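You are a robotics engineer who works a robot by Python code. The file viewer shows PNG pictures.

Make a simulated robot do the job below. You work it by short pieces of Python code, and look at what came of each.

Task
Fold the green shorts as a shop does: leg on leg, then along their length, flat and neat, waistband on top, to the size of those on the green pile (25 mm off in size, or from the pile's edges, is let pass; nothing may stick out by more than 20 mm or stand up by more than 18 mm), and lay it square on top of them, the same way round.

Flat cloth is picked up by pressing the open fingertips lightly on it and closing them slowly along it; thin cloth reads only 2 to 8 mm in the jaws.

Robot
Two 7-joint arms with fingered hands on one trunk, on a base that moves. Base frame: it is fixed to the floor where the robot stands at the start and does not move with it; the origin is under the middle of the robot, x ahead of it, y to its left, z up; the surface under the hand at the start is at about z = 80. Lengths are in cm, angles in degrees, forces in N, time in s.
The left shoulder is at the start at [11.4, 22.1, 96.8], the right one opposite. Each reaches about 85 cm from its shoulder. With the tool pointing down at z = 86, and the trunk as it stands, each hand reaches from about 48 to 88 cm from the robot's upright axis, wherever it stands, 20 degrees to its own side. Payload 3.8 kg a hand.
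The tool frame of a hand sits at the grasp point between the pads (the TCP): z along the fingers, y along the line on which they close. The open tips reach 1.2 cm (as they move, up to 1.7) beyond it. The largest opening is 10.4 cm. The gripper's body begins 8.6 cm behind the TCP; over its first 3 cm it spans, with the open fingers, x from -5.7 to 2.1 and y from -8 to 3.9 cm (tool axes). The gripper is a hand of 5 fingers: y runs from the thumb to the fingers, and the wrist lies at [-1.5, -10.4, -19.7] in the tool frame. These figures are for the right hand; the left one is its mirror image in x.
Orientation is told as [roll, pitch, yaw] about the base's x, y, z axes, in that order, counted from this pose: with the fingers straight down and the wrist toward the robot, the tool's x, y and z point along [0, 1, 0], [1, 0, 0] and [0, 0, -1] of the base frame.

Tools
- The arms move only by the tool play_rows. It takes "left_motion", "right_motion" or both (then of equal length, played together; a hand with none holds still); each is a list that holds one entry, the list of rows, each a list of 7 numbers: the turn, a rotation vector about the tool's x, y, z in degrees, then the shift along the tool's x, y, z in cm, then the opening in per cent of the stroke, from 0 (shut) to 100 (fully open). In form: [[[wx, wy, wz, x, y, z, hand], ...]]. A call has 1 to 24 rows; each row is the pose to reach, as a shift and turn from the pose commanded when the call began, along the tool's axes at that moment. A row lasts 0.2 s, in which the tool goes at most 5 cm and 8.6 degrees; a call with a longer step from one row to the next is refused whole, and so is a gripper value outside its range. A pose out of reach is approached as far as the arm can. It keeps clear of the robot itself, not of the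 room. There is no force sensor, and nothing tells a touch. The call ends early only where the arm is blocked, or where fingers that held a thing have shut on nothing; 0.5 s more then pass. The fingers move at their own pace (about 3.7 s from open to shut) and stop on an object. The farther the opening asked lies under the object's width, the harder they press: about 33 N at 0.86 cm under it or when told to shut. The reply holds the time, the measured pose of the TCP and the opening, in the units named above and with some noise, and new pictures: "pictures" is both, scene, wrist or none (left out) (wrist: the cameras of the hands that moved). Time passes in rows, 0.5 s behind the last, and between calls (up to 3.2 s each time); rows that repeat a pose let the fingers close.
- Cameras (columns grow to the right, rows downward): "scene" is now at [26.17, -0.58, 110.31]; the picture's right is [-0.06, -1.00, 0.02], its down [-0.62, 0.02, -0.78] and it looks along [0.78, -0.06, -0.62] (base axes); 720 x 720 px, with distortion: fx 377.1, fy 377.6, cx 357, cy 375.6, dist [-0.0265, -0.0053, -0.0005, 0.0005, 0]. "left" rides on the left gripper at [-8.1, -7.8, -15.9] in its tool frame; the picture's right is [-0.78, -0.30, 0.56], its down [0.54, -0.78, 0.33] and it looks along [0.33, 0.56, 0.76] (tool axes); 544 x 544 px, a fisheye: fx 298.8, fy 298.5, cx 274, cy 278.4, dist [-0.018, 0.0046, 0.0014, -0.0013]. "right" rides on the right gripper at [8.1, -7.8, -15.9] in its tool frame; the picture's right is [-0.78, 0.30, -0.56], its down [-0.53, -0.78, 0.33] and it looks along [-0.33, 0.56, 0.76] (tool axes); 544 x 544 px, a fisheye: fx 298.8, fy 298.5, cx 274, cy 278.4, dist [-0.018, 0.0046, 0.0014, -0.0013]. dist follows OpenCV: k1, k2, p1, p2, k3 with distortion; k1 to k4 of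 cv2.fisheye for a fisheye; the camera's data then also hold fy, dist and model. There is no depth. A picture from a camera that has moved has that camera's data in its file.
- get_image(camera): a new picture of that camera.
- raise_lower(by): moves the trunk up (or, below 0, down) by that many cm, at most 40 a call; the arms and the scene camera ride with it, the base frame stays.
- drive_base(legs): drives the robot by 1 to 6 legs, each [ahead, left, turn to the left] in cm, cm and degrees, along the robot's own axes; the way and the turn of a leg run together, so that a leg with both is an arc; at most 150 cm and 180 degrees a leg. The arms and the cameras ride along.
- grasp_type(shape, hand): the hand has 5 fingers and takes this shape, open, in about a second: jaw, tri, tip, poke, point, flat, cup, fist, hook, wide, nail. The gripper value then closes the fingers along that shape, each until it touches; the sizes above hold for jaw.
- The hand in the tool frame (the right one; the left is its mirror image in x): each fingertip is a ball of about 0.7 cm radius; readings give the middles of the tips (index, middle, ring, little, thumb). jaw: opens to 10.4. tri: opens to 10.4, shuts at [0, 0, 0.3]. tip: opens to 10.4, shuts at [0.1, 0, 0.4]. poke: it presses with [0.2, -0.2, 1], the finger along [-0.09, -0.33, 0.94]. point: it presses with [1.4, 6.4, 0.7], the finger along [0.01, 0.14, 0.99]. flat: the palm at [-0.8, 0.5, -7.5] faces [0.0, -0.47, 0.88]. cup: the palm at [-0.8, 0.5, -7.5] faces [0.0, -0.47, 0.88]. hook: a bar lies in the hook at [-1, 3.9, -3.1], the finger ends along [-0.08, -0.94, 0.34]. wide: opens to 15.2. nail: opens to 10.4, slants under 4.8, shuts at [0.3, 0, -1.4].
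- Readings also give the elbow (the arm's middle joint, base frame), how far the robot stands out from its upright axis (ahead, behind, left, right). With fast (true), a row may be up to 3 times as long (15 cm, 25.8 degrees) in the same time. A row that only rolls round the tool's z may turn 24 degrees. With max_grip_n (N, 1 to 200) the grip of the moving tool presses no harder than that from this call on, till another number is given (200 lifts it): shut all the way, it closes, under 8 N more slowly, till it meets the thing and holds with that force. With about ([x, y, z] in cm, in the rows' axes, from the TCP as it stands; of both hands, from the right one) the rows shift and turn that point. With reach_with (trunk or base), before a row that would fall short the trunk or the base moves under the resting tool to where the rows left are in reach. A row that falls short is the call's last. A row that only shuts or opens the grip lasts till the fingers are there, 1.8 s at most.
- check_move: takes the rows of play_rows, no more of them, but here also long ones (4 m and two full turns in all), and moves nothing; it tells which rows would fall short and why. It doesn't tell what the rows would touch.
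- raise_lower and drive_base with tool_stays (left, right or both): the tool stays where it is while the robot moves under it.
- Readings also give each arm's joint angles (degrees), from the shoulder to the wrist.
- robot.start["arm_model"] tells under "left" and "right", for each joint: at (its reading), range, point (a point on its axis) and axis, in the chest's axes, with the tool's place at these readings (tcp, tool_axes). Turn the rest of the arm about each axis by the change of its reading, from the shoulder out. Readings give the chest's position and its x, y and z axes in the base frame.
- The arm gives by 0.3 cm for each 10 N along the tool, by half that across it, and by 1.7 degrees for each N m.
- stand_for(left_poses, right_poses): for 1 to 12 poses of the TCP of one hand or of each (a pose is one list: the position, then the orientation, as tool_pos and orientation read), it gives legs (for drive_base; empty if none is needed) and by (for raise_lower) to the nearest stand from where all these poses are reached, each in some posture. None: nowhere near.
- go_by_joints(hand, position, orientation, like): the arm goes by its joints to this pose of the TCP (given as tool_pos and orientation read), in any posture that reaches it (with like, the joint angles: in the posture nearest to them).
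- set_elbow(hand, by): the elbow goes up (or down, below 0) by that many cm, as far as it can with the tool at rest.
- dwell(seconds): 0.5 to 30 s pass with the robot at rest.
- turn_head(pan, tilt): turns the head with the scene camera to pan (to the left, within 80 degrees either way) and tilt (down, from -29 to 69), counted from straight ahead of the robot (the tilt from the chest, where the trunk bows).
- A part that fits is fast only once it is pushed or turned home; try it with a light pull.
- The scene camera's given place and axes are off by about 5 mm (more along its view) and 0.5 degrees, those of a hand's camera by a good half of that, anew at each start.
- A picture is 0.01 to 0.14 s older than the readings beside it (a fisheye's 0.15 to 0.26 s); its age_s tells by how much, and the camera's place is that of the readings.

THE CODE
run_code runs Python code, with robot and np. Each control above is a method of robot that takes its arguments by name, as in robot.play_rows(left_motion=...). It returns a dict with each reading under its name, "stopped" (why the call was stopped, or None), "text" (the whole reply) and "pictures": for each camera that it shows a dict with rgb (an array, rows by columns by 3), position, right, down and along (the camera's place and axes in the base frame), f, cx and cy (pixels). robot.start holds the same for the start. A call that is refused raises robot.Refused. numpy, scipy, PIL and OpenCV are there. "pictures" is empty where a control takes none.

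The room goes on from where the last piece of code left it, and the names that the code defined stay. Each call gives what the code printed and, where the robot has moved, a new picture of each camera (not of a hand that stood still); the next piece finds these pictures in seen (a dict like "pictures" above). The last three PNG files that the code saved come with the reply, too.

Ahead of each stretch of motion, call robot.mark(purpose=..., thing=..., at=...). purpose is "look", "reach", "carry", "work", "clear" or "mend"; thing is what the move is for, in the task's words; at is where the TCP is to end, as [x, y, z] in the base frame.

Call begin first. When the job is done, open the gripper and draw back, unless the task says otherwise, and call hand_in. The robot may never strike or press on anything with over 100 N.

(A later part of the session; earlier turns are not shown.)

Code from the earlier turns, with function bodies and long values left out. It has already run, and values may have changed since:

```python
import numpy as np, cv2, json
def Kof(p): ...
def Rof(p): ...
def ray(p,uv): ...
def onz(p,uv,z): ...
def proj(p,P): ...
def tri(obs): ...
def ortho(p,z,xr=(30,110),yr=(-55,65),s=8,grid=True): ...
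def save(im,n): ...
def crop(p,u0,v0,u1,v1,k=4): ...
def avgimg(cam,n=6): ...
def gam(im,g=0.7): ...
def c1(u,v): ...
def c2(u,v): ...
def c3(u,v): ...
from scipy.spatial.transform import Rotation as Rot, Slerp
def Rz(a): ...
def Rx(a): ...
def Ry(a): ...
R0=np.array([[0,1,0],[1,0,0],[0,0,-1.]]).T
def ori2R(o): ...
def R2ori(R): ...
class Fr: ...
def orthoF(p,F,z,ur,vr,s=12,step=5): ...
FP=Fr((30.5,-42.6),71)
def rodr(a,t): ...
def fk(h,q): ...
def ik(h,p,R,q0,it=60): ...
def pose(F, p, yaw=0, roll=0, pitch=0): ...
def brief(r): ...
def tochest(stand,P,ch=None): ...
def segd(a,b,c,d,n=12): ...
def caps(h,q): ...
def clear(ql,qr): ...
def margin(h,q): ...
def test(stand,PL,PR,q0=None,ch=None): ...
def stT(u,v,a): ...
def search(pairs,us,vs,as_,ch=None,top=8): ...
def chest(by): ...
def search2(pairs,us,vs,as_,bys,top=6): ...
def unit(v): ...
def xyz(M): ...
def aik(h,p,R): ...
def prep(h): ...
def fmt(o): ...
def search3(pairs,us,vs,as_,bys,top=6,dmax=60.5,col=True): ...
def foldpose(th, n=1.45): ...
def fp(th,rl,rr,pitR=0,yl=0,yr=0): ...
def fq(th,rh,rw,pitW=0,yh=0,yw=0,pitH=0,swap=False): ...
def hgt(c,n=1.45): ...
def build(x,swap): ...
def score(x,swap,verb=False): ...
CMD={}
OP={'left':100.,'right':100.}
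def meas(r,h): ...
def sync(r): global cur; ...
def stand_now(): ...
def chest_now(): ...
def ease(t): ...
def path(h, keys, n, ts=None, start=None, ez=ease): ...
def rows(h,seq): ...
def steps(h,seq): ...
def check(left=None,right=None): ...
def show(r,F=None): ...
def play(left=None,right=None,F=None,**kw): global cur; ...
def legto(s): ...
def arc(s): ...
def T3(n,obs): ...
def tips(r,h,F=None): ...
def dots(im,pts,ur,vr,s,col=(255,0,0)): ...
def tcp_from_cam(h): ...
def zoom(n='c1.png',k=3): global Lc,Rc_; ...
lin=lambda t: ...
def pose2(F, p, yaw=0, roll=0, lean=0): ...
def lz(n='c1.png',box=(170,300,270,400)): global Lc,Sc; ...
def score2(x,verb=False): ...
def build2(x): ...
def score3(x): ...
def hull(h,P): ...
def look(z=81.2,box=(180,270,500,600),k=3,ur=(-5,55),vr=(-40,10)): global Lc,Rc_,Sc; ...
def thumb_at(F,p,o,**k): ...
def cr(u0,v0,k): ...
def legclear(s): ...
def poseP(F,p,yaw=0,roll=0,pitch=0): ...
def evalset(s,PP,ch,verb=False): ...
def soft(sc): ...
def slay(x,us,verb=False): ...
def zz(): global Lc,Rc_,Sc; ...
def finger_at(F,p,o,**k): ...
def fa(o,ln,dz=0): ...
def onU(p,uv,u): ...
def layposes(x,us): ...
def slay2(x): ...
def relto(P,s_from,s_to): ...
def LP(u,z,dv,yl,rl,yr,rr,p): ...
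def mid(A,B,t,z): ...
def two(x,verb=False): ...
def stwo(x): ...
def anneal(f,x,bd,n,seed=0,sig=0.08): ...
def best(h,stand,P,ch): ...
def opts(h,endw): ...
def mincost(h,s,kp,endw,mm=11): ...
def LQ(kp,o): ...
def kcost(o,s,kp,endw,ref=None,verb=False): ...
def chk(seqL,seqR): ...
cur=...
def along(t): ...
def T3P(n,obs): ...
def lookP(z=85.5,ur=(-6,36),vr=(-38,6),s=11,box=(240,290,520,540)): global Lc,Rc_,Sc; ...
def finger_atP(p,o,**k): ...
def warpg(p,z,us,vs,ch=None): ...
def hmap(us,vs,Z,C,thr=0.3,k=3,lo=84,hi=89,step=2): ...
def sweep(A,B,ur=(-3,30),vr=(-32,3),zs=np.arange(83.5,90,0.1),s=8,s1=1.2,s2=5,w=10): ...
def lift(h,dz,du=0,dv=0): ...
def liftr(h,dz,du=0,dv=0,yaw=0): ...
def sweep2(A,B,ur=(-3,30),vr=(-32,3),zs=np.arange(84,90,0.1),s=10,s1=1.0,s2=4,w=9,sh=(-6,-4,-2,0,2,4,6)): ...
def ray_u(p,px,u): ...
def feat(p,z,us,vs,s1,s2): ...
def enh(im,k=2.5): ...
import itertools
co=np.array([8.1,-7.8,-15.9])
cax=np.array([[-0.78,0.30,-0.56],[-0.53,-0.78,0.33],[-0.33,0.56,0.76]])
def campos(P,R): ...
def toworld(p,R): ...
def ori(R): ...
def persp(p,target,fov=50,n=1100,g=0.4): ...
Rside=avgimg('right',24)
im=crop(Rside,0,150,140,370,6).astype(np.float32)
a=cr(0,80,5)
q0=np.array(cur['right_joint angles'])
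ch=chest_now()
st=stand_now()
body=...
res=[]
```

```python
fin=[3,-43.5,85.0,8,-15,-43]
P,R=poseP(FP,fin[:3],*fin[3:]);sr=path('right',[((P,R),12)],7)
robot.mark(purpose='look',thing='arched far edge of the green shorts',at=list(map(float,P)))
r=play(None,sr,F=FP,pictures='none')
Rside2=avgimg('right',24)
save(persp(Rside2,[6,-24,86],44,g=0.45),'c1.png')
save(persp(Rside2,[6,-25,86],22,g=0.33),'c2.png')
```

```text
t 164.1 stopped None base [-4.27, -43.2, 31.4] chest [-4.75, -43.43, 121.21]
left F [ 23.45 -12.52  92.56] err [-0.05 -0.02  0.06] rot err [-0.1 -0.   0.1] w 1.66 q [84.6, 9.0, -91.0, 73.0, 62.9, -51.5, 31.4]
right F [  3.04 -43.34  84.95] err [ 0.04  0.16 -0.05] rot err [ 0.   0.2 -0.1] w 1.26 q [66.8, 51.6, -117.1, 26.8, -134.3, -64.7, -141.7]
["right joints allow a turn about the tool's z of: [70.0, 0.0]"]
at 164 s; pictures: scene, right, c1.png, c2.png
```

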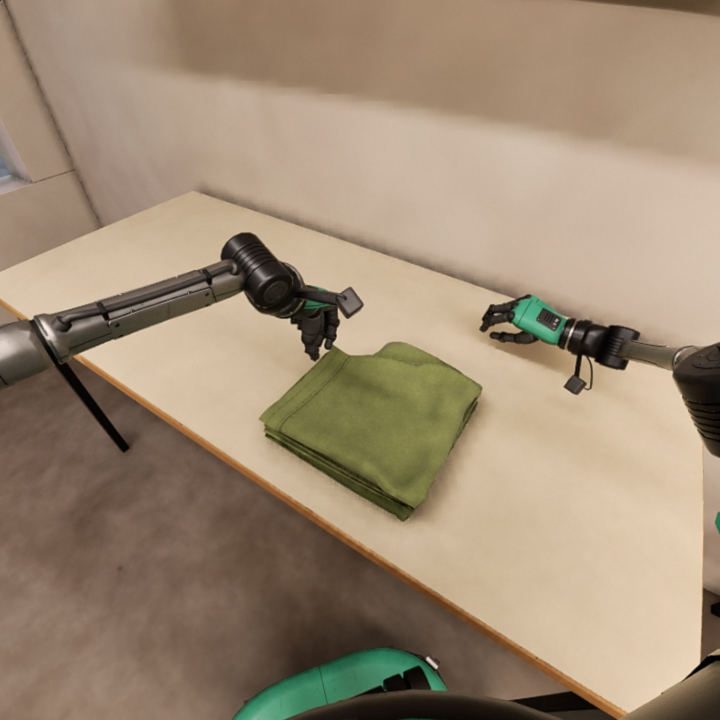

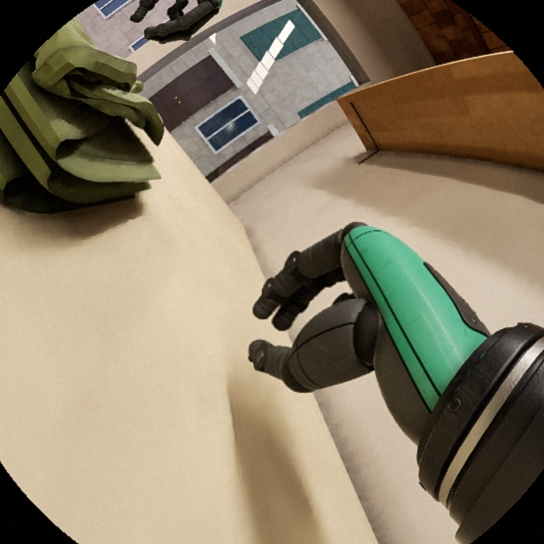

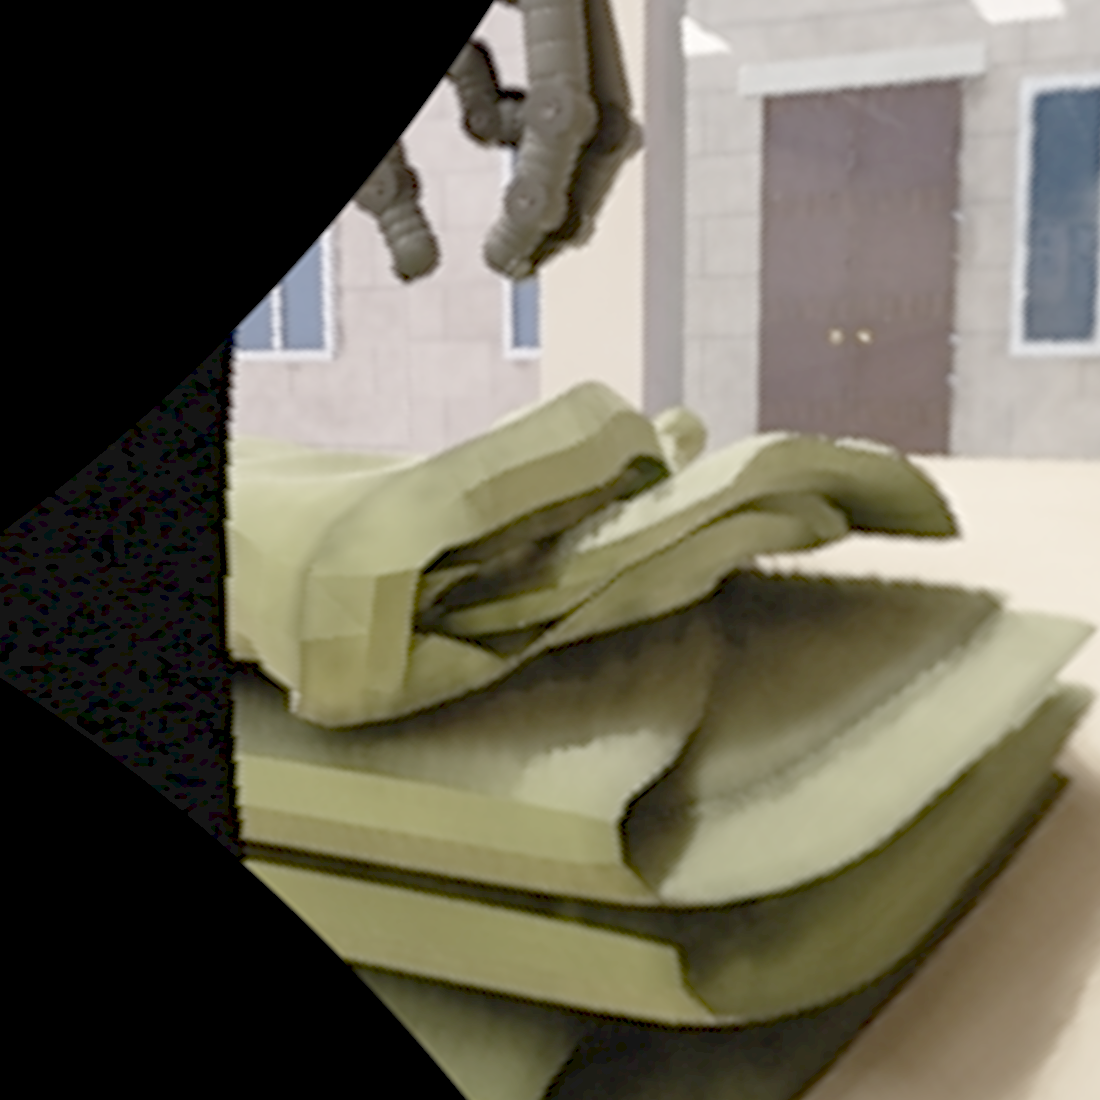

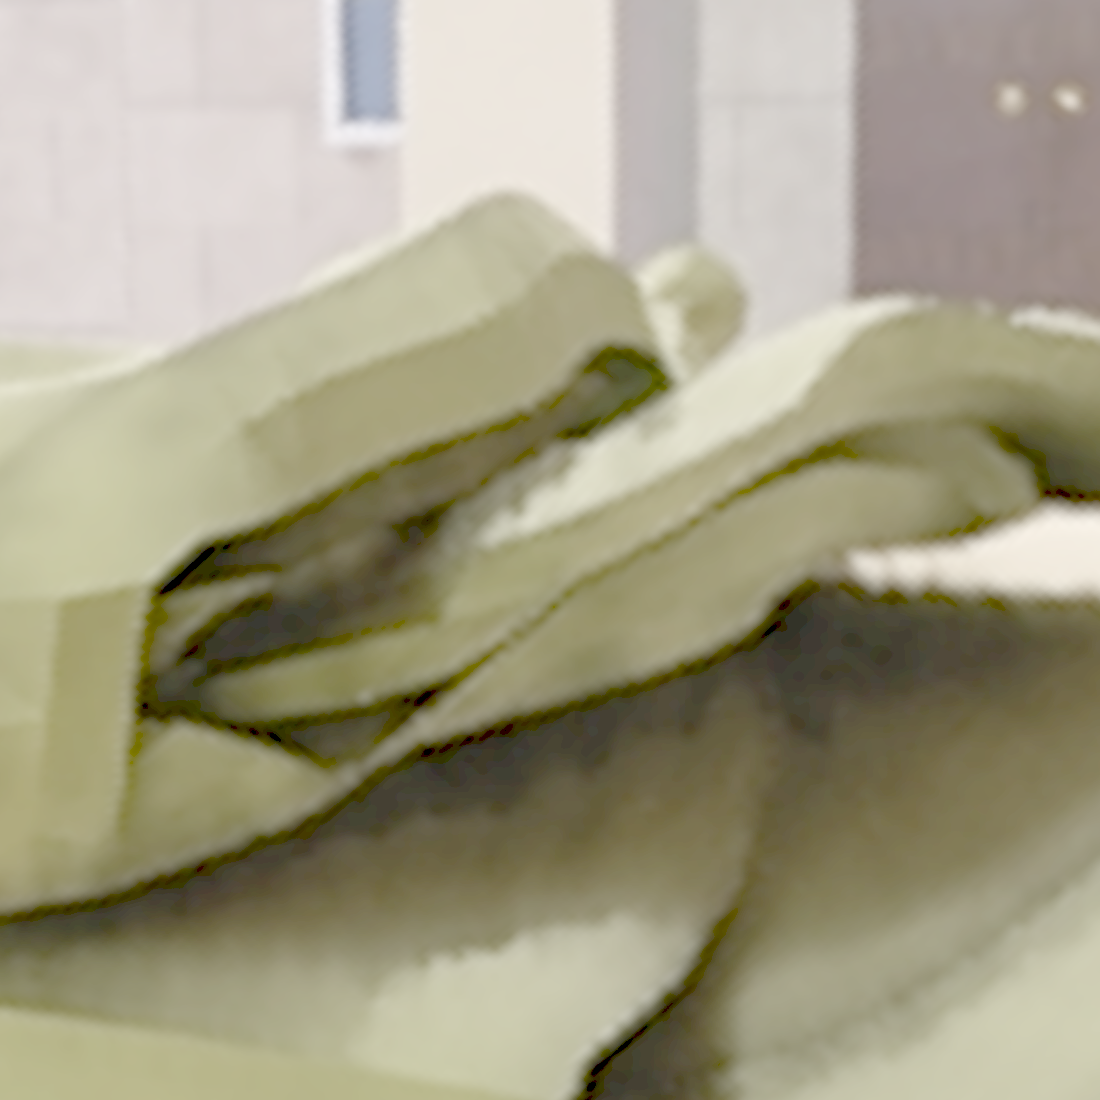

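```python
robot.mark(purpose='reach',thing='far side of the green shorts',at=list(map(float,FP.w([8,-16,90]))))
r=robot.grasp_type(shape='flat',hand='left');cur=r;OP['left']=100.0
print(r['left_fingertips'],r['left_width'],r['left_shape']);show(r,FP)
n_=np.array([0,-0.47,0.88]);print(np.array(r['left_fingertips'])@n_, np.array([0.8,0.5,-7.5])@n_)
Sc=avgimg('scene',3);Lc=avgimg('left',2);Rs=avgimg('right',4)
save(gam(crop(Sc,220,220,420,400,5),0.6),'c1.png');save(gam(crop(Rs,60,0,300,120,5),0.6),'c2.png')
```

```text
[[-1.22, 9.12, -1.91], [1.11, 9.85, -1.1], [3.18, 8.86, -1.58], [5.47, 6.73, -2.78], [-4.51, 5.33, -4.57]] 9.58 flat
t 165.0 stopped None base [-4.27, -43.2, 31.4] chest [-4.74, -43.42, 121.21]
left F [ 23.46 -12.53  92.55] err [-0.04 -0.03  0.05] rot err [-0.1  0.1  0.1] w 9.58 q [84.5, 9.0, -91.0, 73.0, 62.9, -51.5, 31.4]
right F [  3.01 -43.36  84.94] err [ 0.01  0.14 -0.06] rot err [ 0.   0.3 -0.1] w 1.26 q [66.9, 51.6, -117.1, 26.8, -134.3, -64.6, -141.6]
[-5.9672 -5.5975 -5.5546 -5.6095 -6.5267] -6.835
at 165 s; pictures: scene, left, c1.png, c2.png
```

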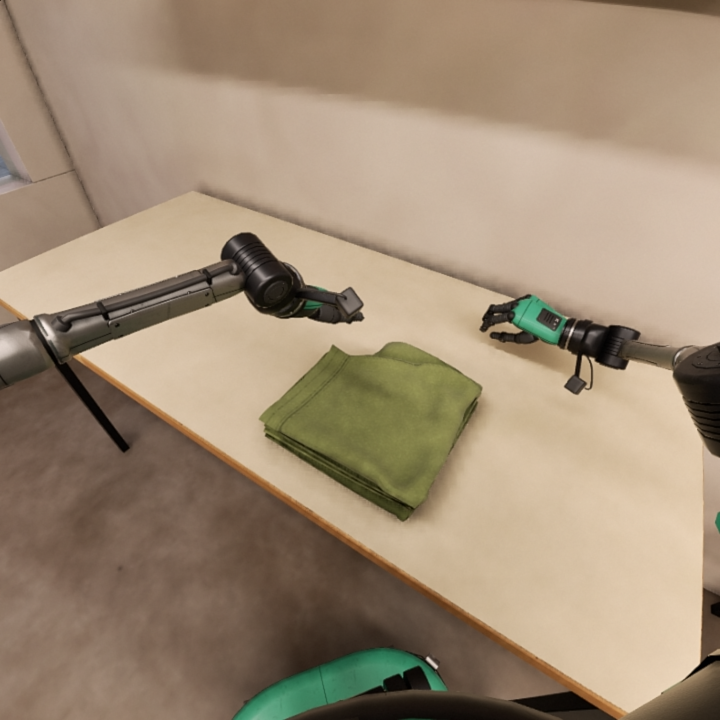

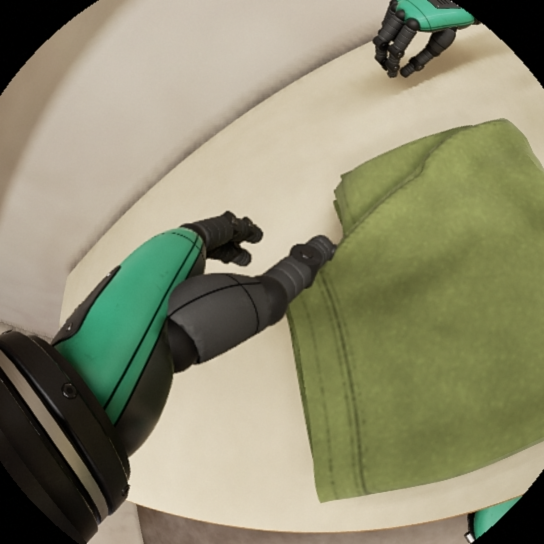

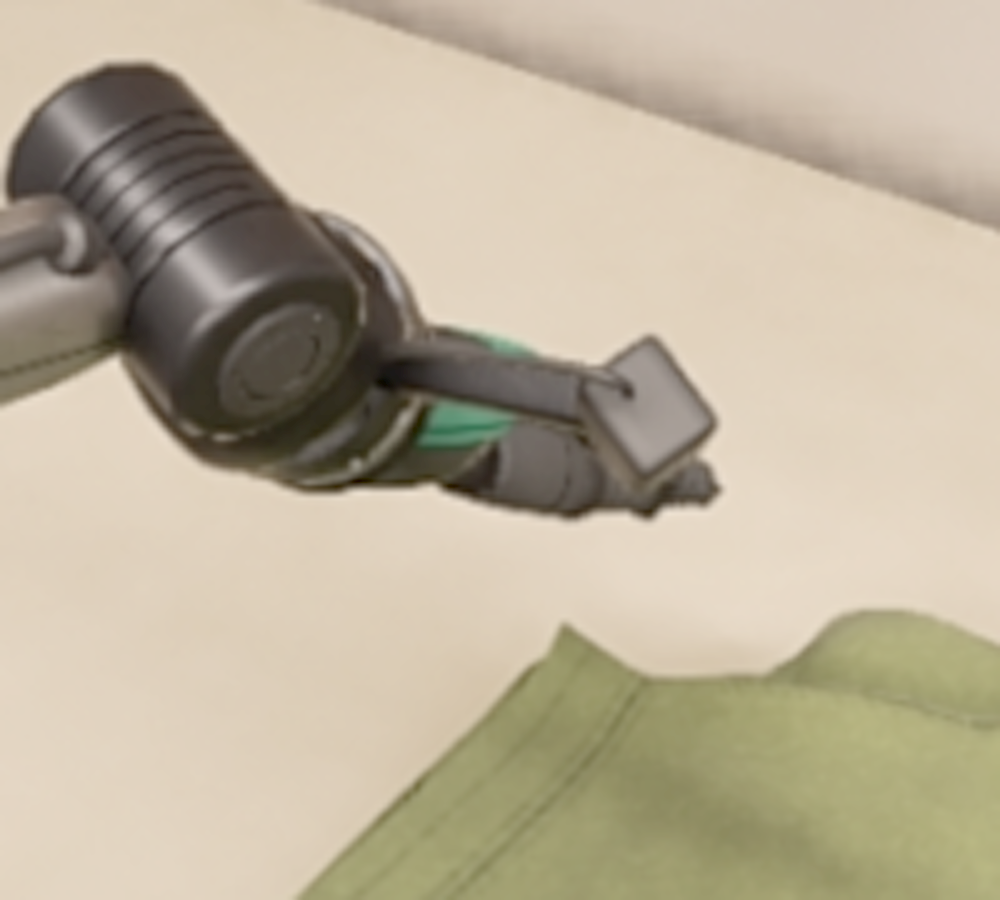

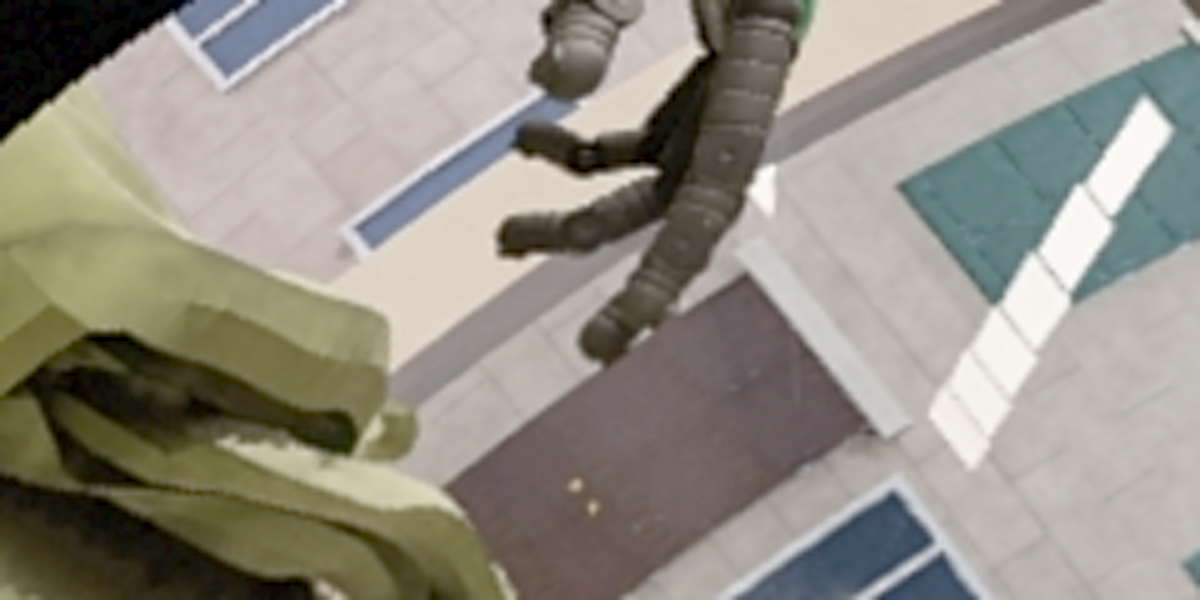

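```python
import re,ast
t=robot.check_move(left_motion=[[[0,0,0,0,0,0,100]]])['text'];print(t)
m=re.search(r'left fingertips at the last pose.*?: (\[\[.*?\]\])',t);Tw=np.array(ast.literal_eval(m.group(1)))
Tt=(Tw-CMD['left'][0])@CMD['left'][1];print(Tt.round(2),(Tt@n_).round(2))
def flatP(u,v,z,yaw,tilt,roll=0):
    # the middle fingertip's centre at (u,v,z); tilt: fingers sloping down
    R=FP.R@Rz(yaw)@Ry(-28+tilt)@Rx(roll)@R0
    return FP.w([u,v,z])-R@Tt[1],R
for tilt in (3,6,9):
    P,R=flatP(7,-27,86,-92,tilt)
    print(tilt,FP.l(P+Tt@R.T).round(1).tolist(),'palm',FP.l(P+R@[0.8,0.5,-7.5]).round(1),'wrist',FP.l(P+R@[1.5,-10.4,-19.7]).round(1),'cam',FP.l(P+R@[-8.1,-7.8,-15.9]).round(1),'thenar',FP.l(P+R@[0,-5.2,-10]).round(1))
```

```text
every row is in reach
left fingertips at the last pose, as now bent (base frame): [[58.7, -27.1, 94.4], [59.9, -25.0, 93.7], [59.2, -22.7, 94.1], [57.4, -20.1, 95.3], [54.6, -29.8, 97.0]]
[[-1.25  9.04 -1.9 ]
 [ 1.01  9.89 -1.2 ]
 [ 3.17  8.84 -1.6 ]
 [ 5.46  6.66 -2.8 ]
 [-4.56  5.41 -4.5 ]] [-5.92 -5.71 -5.56 -5.59 -6.5 ]
3 [[4.8, -25.8, 86.3], [7.0, -27.0, 86.0], [9.2, -26.0, 85.9], [11.6, -23.5, 86.1], [1.6, -21.4, 87.1]] palm [  7.2 -15.8  87.7] wrist [ 8.4 -0.8 94.2] cam [-1.3 -4.4 91.8] thenar [ 6.6 -9.6 87.6]
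6 [[4.8, -25.9, 86.3], [7.0, -27.0, 86.0], [9.2, -26.0, 86.0], [11.6, -23.6, 86.3], [1.6, -21.4, 87.4]] palm [  7.2 -15.9  88.3] wrist [ 8.4 -1.3 95.6] cam [-1.3 -4.8 93. ] thenar [ 6.6 -9.7 88.5]
9 [[4.8, -25.9, 86.4], [7.0, -27.0, 86.0], [9.2, -26.0, 86.0], [11.6, -23.6, 86.5], [1.6, -21.5, 87.7]] palm [  7.2 -16.1  88.9] wrist [ 8.4 -1.8 96.9] cam [-1.4 -5.2 94.1] thenar [ 6.6 -9.8 89.4]
at 165 s; pictures: scene
```

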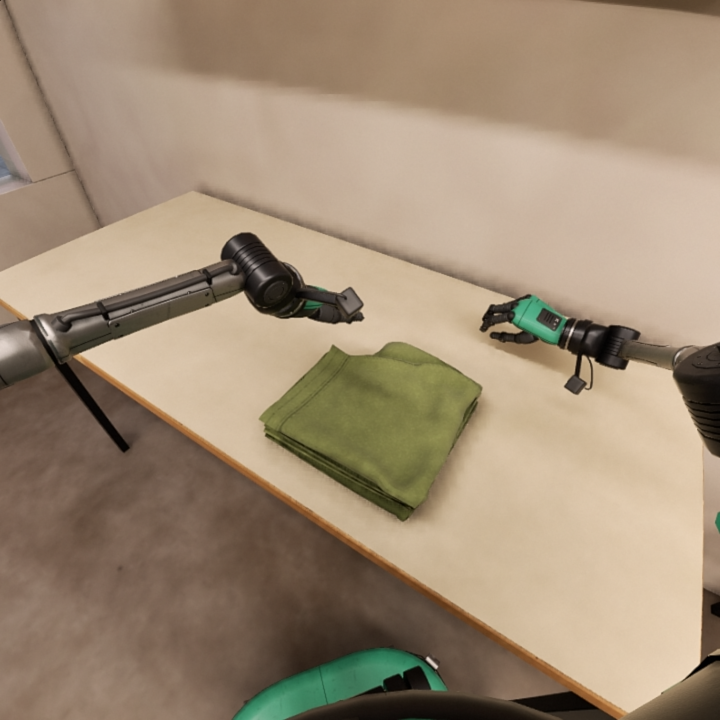

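```python
def chk1(h,s):
    t=robot.check_move(**{h+'_motion':rows(h,s)})['text'];return [l for l in t.split('\n') if 'fingertips' not in l]
sl=path('left',[(flatP(13,-24.5,93.5,-87,15),100),(flatP(6.7,-25.6,90.3,-92,6),100),(flatP(6.6,-26.0,86.1,-92,6),100)],18,ts=[0.33,0.66,1])
print(chk1('left',sl),steps('left',sl))
q=np.array(cur['left_joint angles'])
for i,s_ in enumerate(sl):
    q,e,pts=ik('left',*tochest(st,s_[:2],ch),q)
    if i%3==2: print(q.round(),round(e,2),'tips zmin',FP.l(s_[0]+Tt@s_[1].T)[:,2].min().round(1),'elbow',FP.l(toworld(pts[3],np.eye(3))[0]).round())
```

```text
['every row is in reach'] (np.float64(2.2), 2.9)
[ 74.   7. -81.  78.  47. -55.  33.] 0.0 tips zmin 93.9 elbow [ 27.  31. 111.]
[ 67.   4. -81.  82.  34. -51.  38.] 0.0 tips zmin 93.7 elbow [ 25.  30. 108.]
[ 59.   1. -82.  81.  21. -43.  41.] 0.0 tips zmin 92.2 elbow [ 22.  30. 104.]
[ 53.  -1. -81.  77.  14. -37.  40.] 0.0 tips zmin 89.6 elbow [ 20.  31. 102.]
[ 50.  -2. -80.  73.  12. -34.  39.] 0.0 tips zmin 87.4 elbow [ 19.  31. 101.]
[ 49.  -3. -80.  70.  11. -32.  38.] 0.0 tips zmin 86.1 elbow [ 18.  31. 101.]
at 165 s; pictures: scene
```

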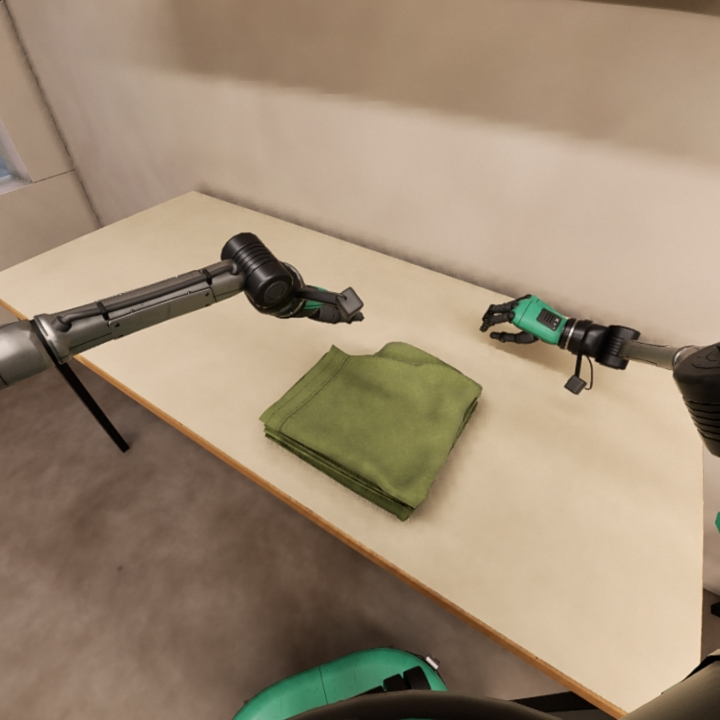

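```python
robot.mark(purpose='work',thing='press the far side of the green shorts flat',at=list(map(float,sl[-1][0])))
r=play(sl,None,F=FP,pictures='none')
print(tips(cur,'left',FP))
def side(g=0.45):
    global Rs,Sc
    Rs=avgimg('right',10);Sc=avgimg('scene',3)
    save(persp(Rs,[6,-24,86],44,g=g),'c1.png');save(gam(crop(Sc,240,290,520,540,4),0.65),'c2.png')
side()
```

```text
t 169.1 stopped None base [-4.27, -43.2, 31.4] chest [-4.78, -43.43, 121.25]
left F [  5.84 -17.23  81.36] err [-0.06  0.02  0.08] rot err [-0.2 -0.2  0.2] w 9.58 q [59.6, -2.8, -93.5, 70.5, 8.9, -30.3, 57.6]
right F [  2.98 -43.4   84.91] err [-0.02  0.1  -0.09] rot err [ 0.   0.3 -0.1] w 1.26 q [66.4, 51.0, -117.1, 25.5, -134.2, -65.1, -141.2]
["left joints allow a turn about the tool's z of: [50.0, -50.0]"]
[[  4.37 -25.12  87.37]
 [  6.6  -26.31  87.15]
 [  8.77 -25.5   87.28]
 [ 11.11 -22.99  87.64]
 [  1.78 -20.6   87.92]]
at 169 s; pictures: scene, left, c1.png, c2.png
```

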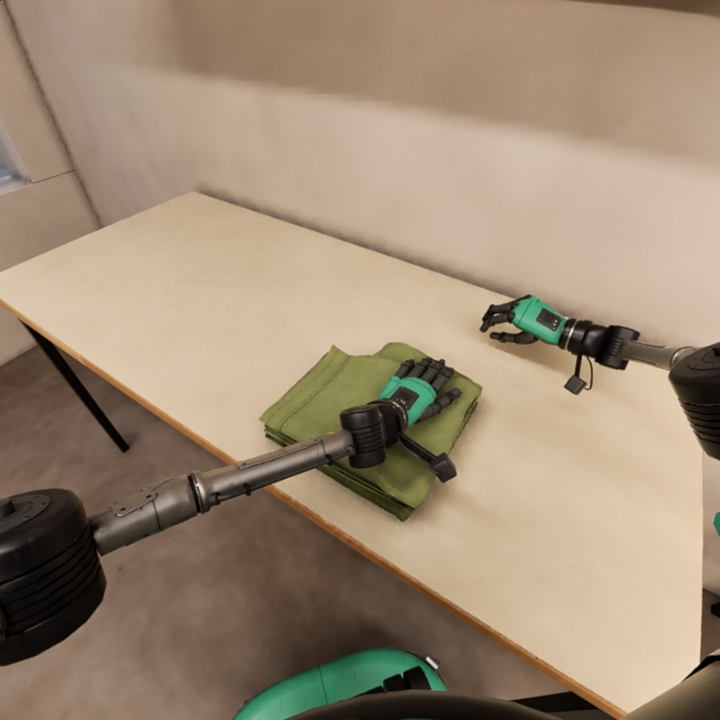

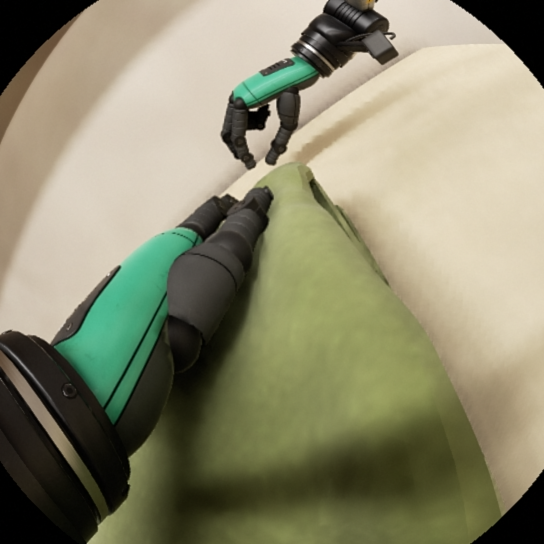

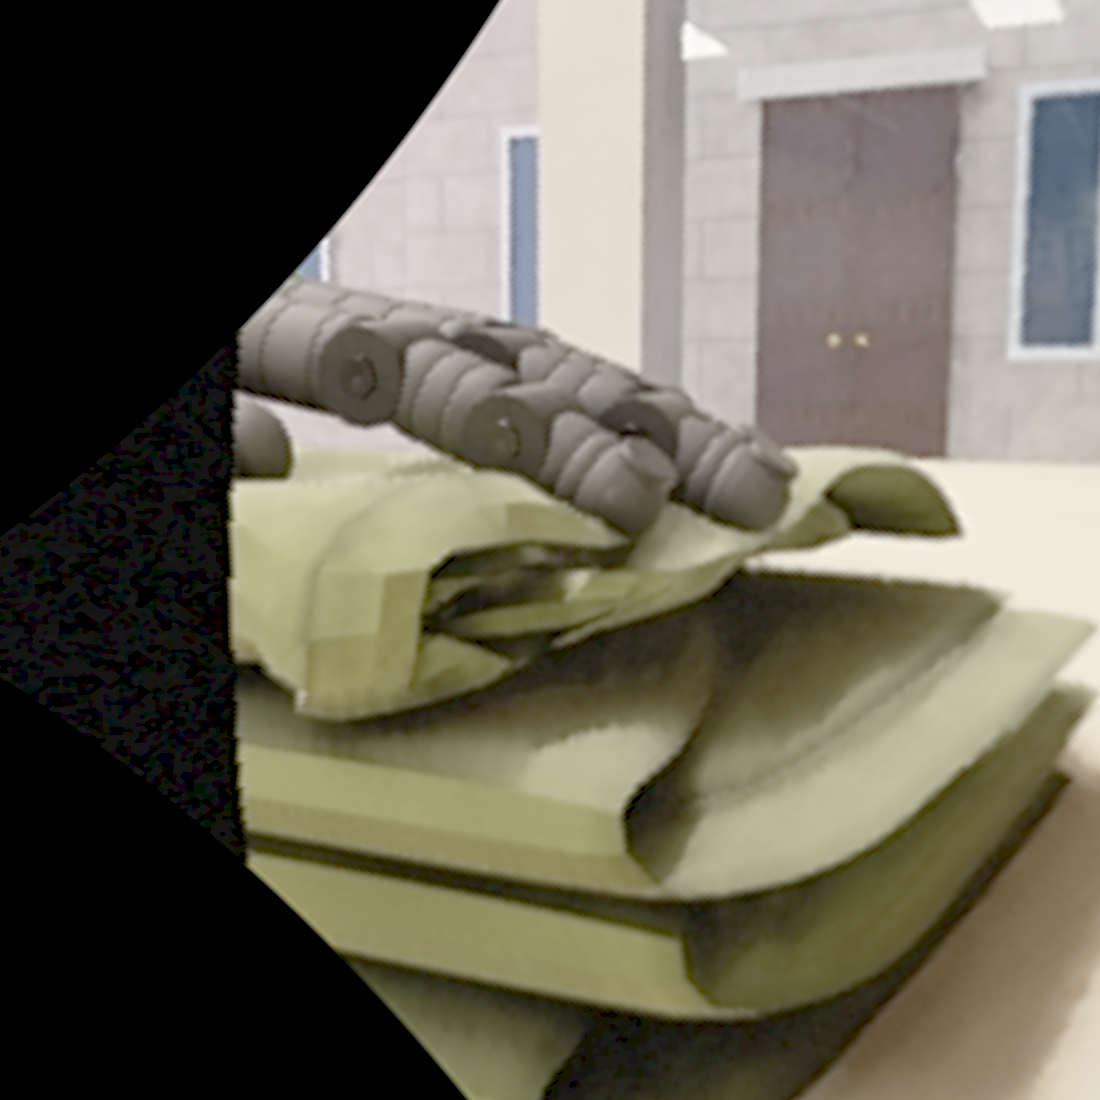

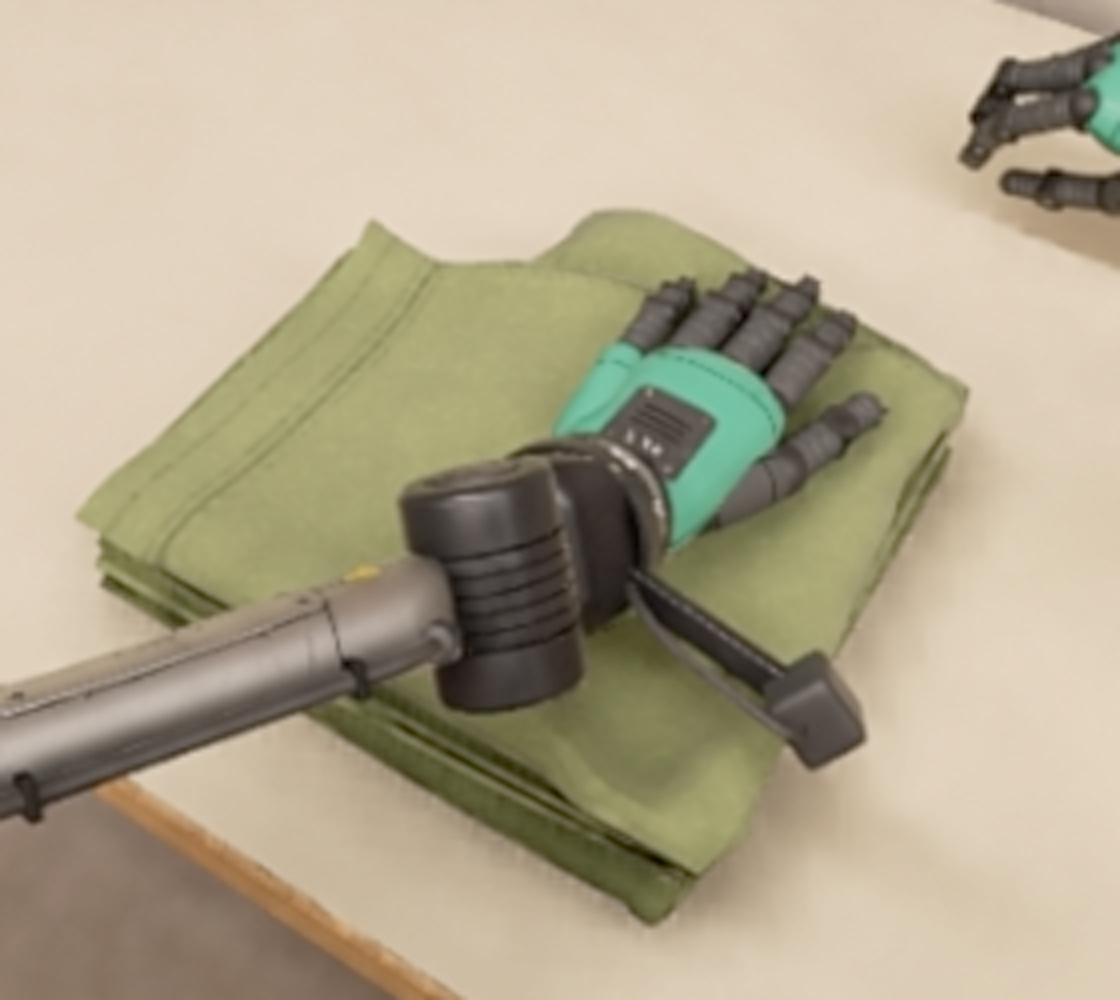

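```python
print(cur['left_fingertips'])
Tt=np.array(cur['left_fingertips'])
P0,R_=CMD['left']
sl=path('left',[((P0+FP.R@np.array([0,0,-1.35]),R_),100)],5,ez=lin);sl+=sl[-1:]*2
r=play(sl,None,F=FP,pictures='none')
print(tips(cur,'left',FP),cur['left_fingertips']);side()
```

```text
[[-1.2, 9.62, -2.57], [1.07, 10.57, -1.94], [3.21, 9.8, -2.38], [5.47, 7.54, -3.69], [-3.93, 5.72, -4.76]]
t 171.0 stopped None base [-4.27, -43.2, 31.4] chest [-4.84, -43.43, 121.26]
left F [  5.87 -17.38  80.61] err [-0.03 -0.13  0.68] rot err [-1.6 -0.2  0.3] w 9.58 q [57.3, -3.1, -92.3, 68.8, 4.8, -28.5, 58.7]
right F [  2.98 -43.36  84.96] err [-0.02  0.14 -0.04] rot err [ 0.   0.3 -0.1] w 1.26 q [66.4, 51.0, -117.1, 25.5, -134.2, -65.1, -141.2]
["left joints allow a turn about the tool's z of: [50.0, -40.0]"]
[[  4.41 -25.12  86.81]
 [  6.67 -26.41  86.61]
 [  8.92 -25.52  87.01]
 [ 11.22 -23.    86.93]
 [  1.63 -20.56  87.14]] [[-1.2, 9.62, -2.57], [1.1, 10.65, -1.89], [3.32, 9.93, -2.63], [5.55, 7.53, -3.58], [-4.11, 5.65, -4.68]]
at 171 s; pictures: scene, left, c1.png, c2.png
```

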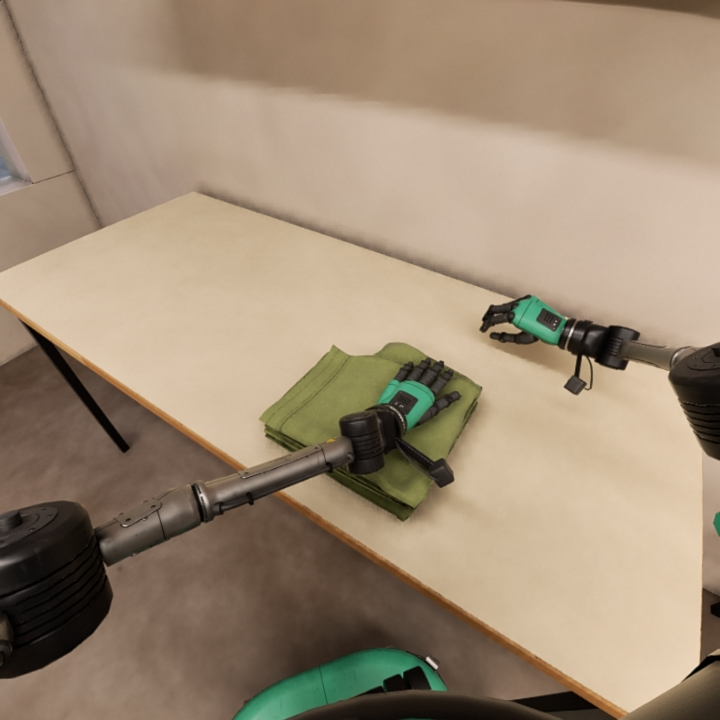

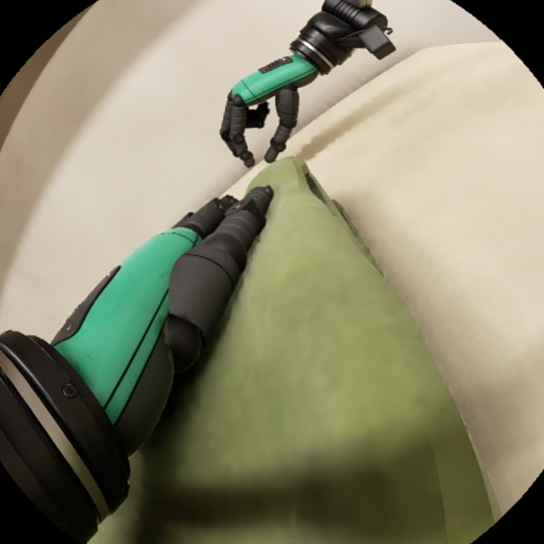

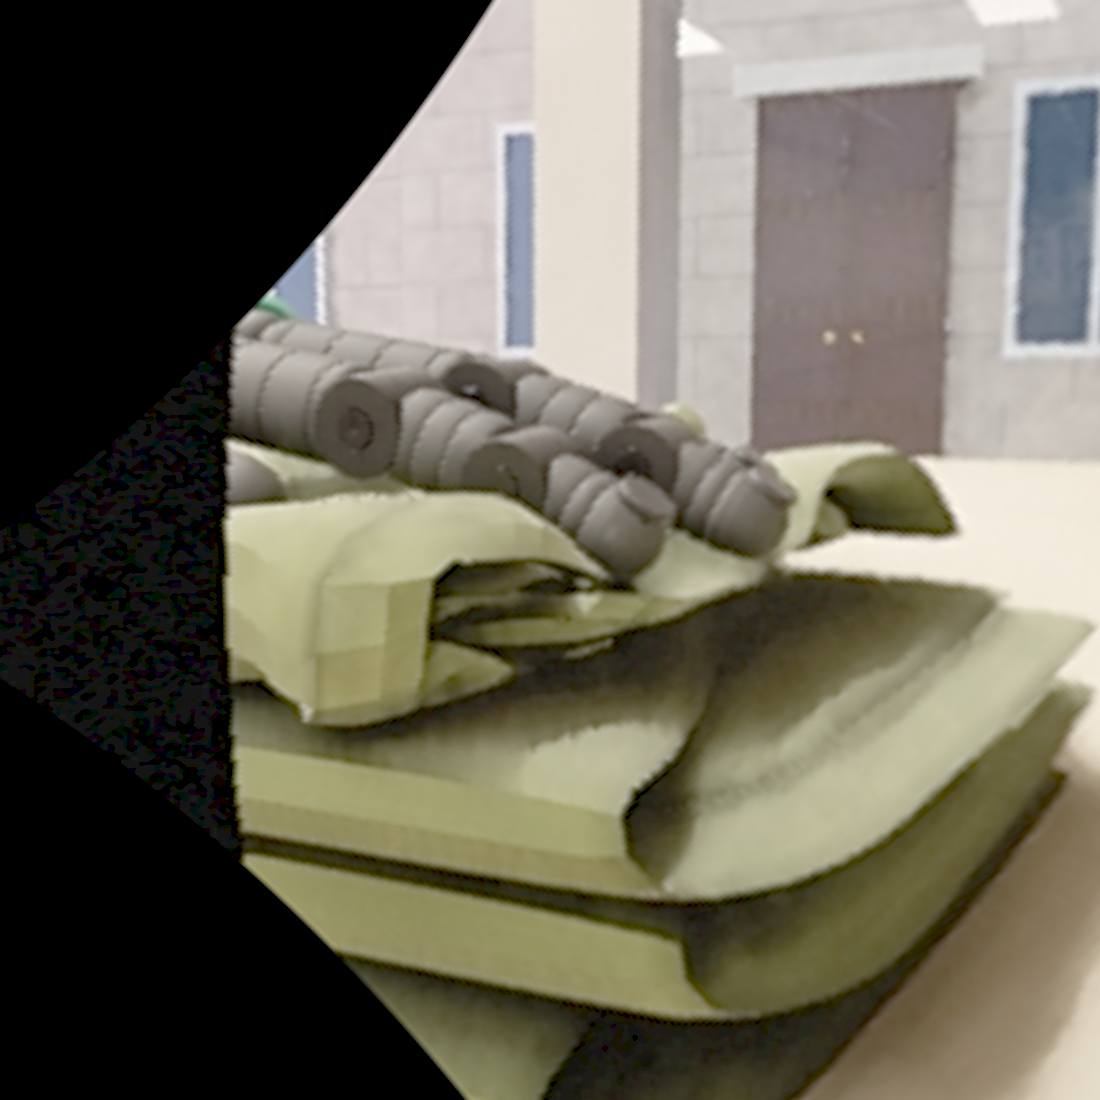

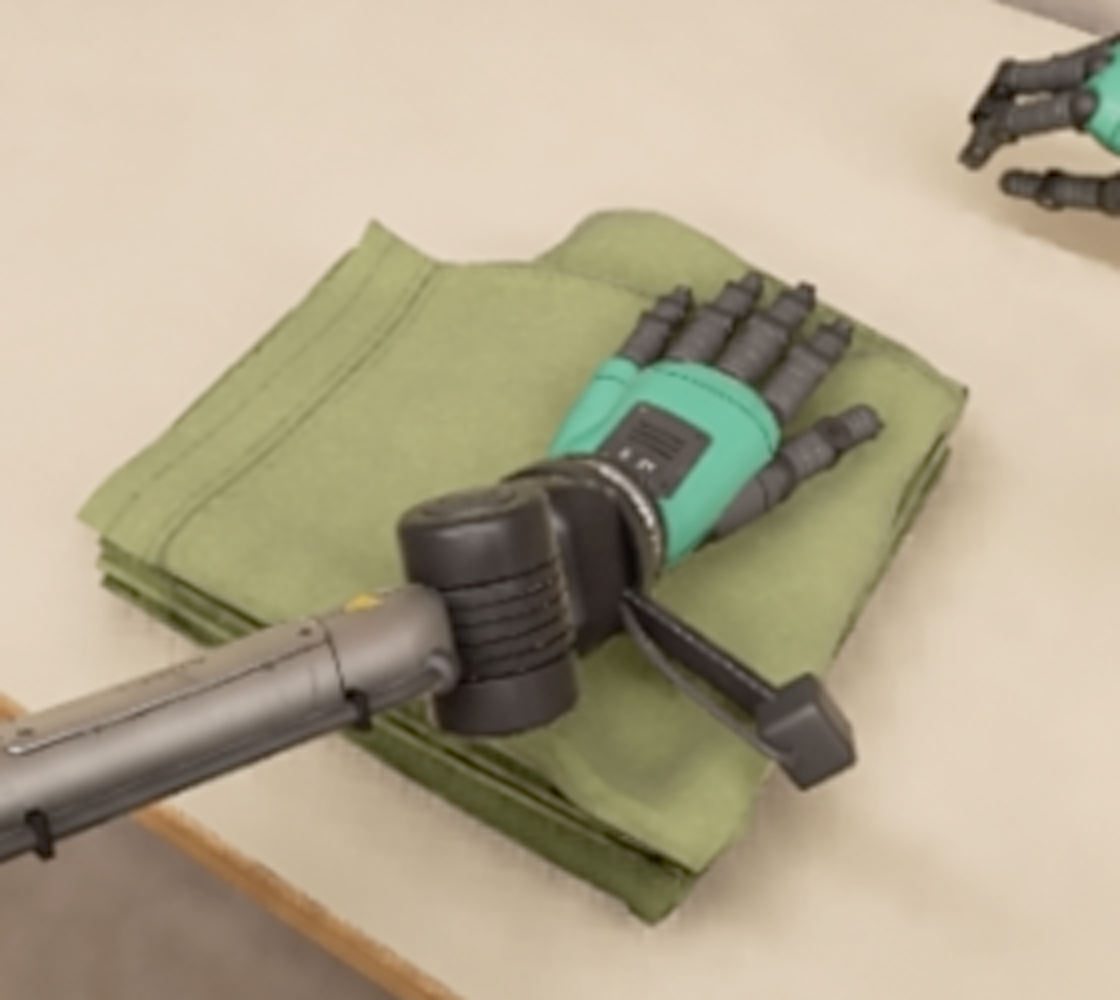

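```python
P0,R_=CMD['left'];W=P0+R_@[1.5,-10.4,-19.7]
ax=FP.R@Rz(-92)@[0,1,0]
Q=Rot.from_rotvec(np.radians(2.6)*ax).as_matrix();pp=(W+Q@(P0-W),Q@R_)
print(FP.l(pp[0]+pp[1]@Tt[1]).round(2),FP.l(P0+R_@Tt[1]).round(2))
Tt=np.array([[-1.2,9.62,-2.57],[1.07,10.6,-1.92],[3.25,9.85,-2.45],[5.5,7.54,-3.65],[-4.0,5.7,-4.72]])
sl=path('left',[(pp,100)],3,ez=lin);sl+=sl[-1:]*5
sl+=path('left',[(flatP(6.6,-26.2,89.6,-92,8),100),(flatP(10,-26.3,91.6,-90,10),100),(flatP(13.5,-26.5,91.3,-88,10),100)],10,ts=[0.45,0.75,1],start=(pp,100))
print(chk1('left',sl),steps('left',sl))
r=play(sl,None,F=FP,pictures='none')
print(tips(cur,'left',FP));side()
```

```text
[  6.66 -25.93  84.51] [  6.65 -26.35  85.69]
['every row is in reach'] (np.float64(1.9), 1.4)
t 175.1 stopped None base [-4.27, -43.2, 31.4] chest [-4.77, -43.44, 121.33]
left F [ 12.1  -17.06  86.18] err [ 0.   -0.   -0.02] rot err [ 0.1  0.1 -0.1] w 0.0 q [66.6, 2.3, -89.3, 74.8, 26.5, -36.2, 46.4]
right F [  3.01 -43.45  84.93] err [ 0.01  0.05 -0.07] rot err [ 0.   0.3 -0.1] w 1.26 q [66.1, 50.7, -117.1, 24.9, -134.1, -65.3, -141.1]
["left joints allow a turn about the tool's z of: [20.0, -60.0]"]
[[ 11.31 -25.31  90.97]
 [ 13.53 -26.46  91.33]
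 [ 15.64 -25.46  91.39]
 [ 17.86 -22.94  91.89]
 [  8.13 -21.13  92.38]]
at 175 s; pictures: scene, left, c1.png, c2.png
```

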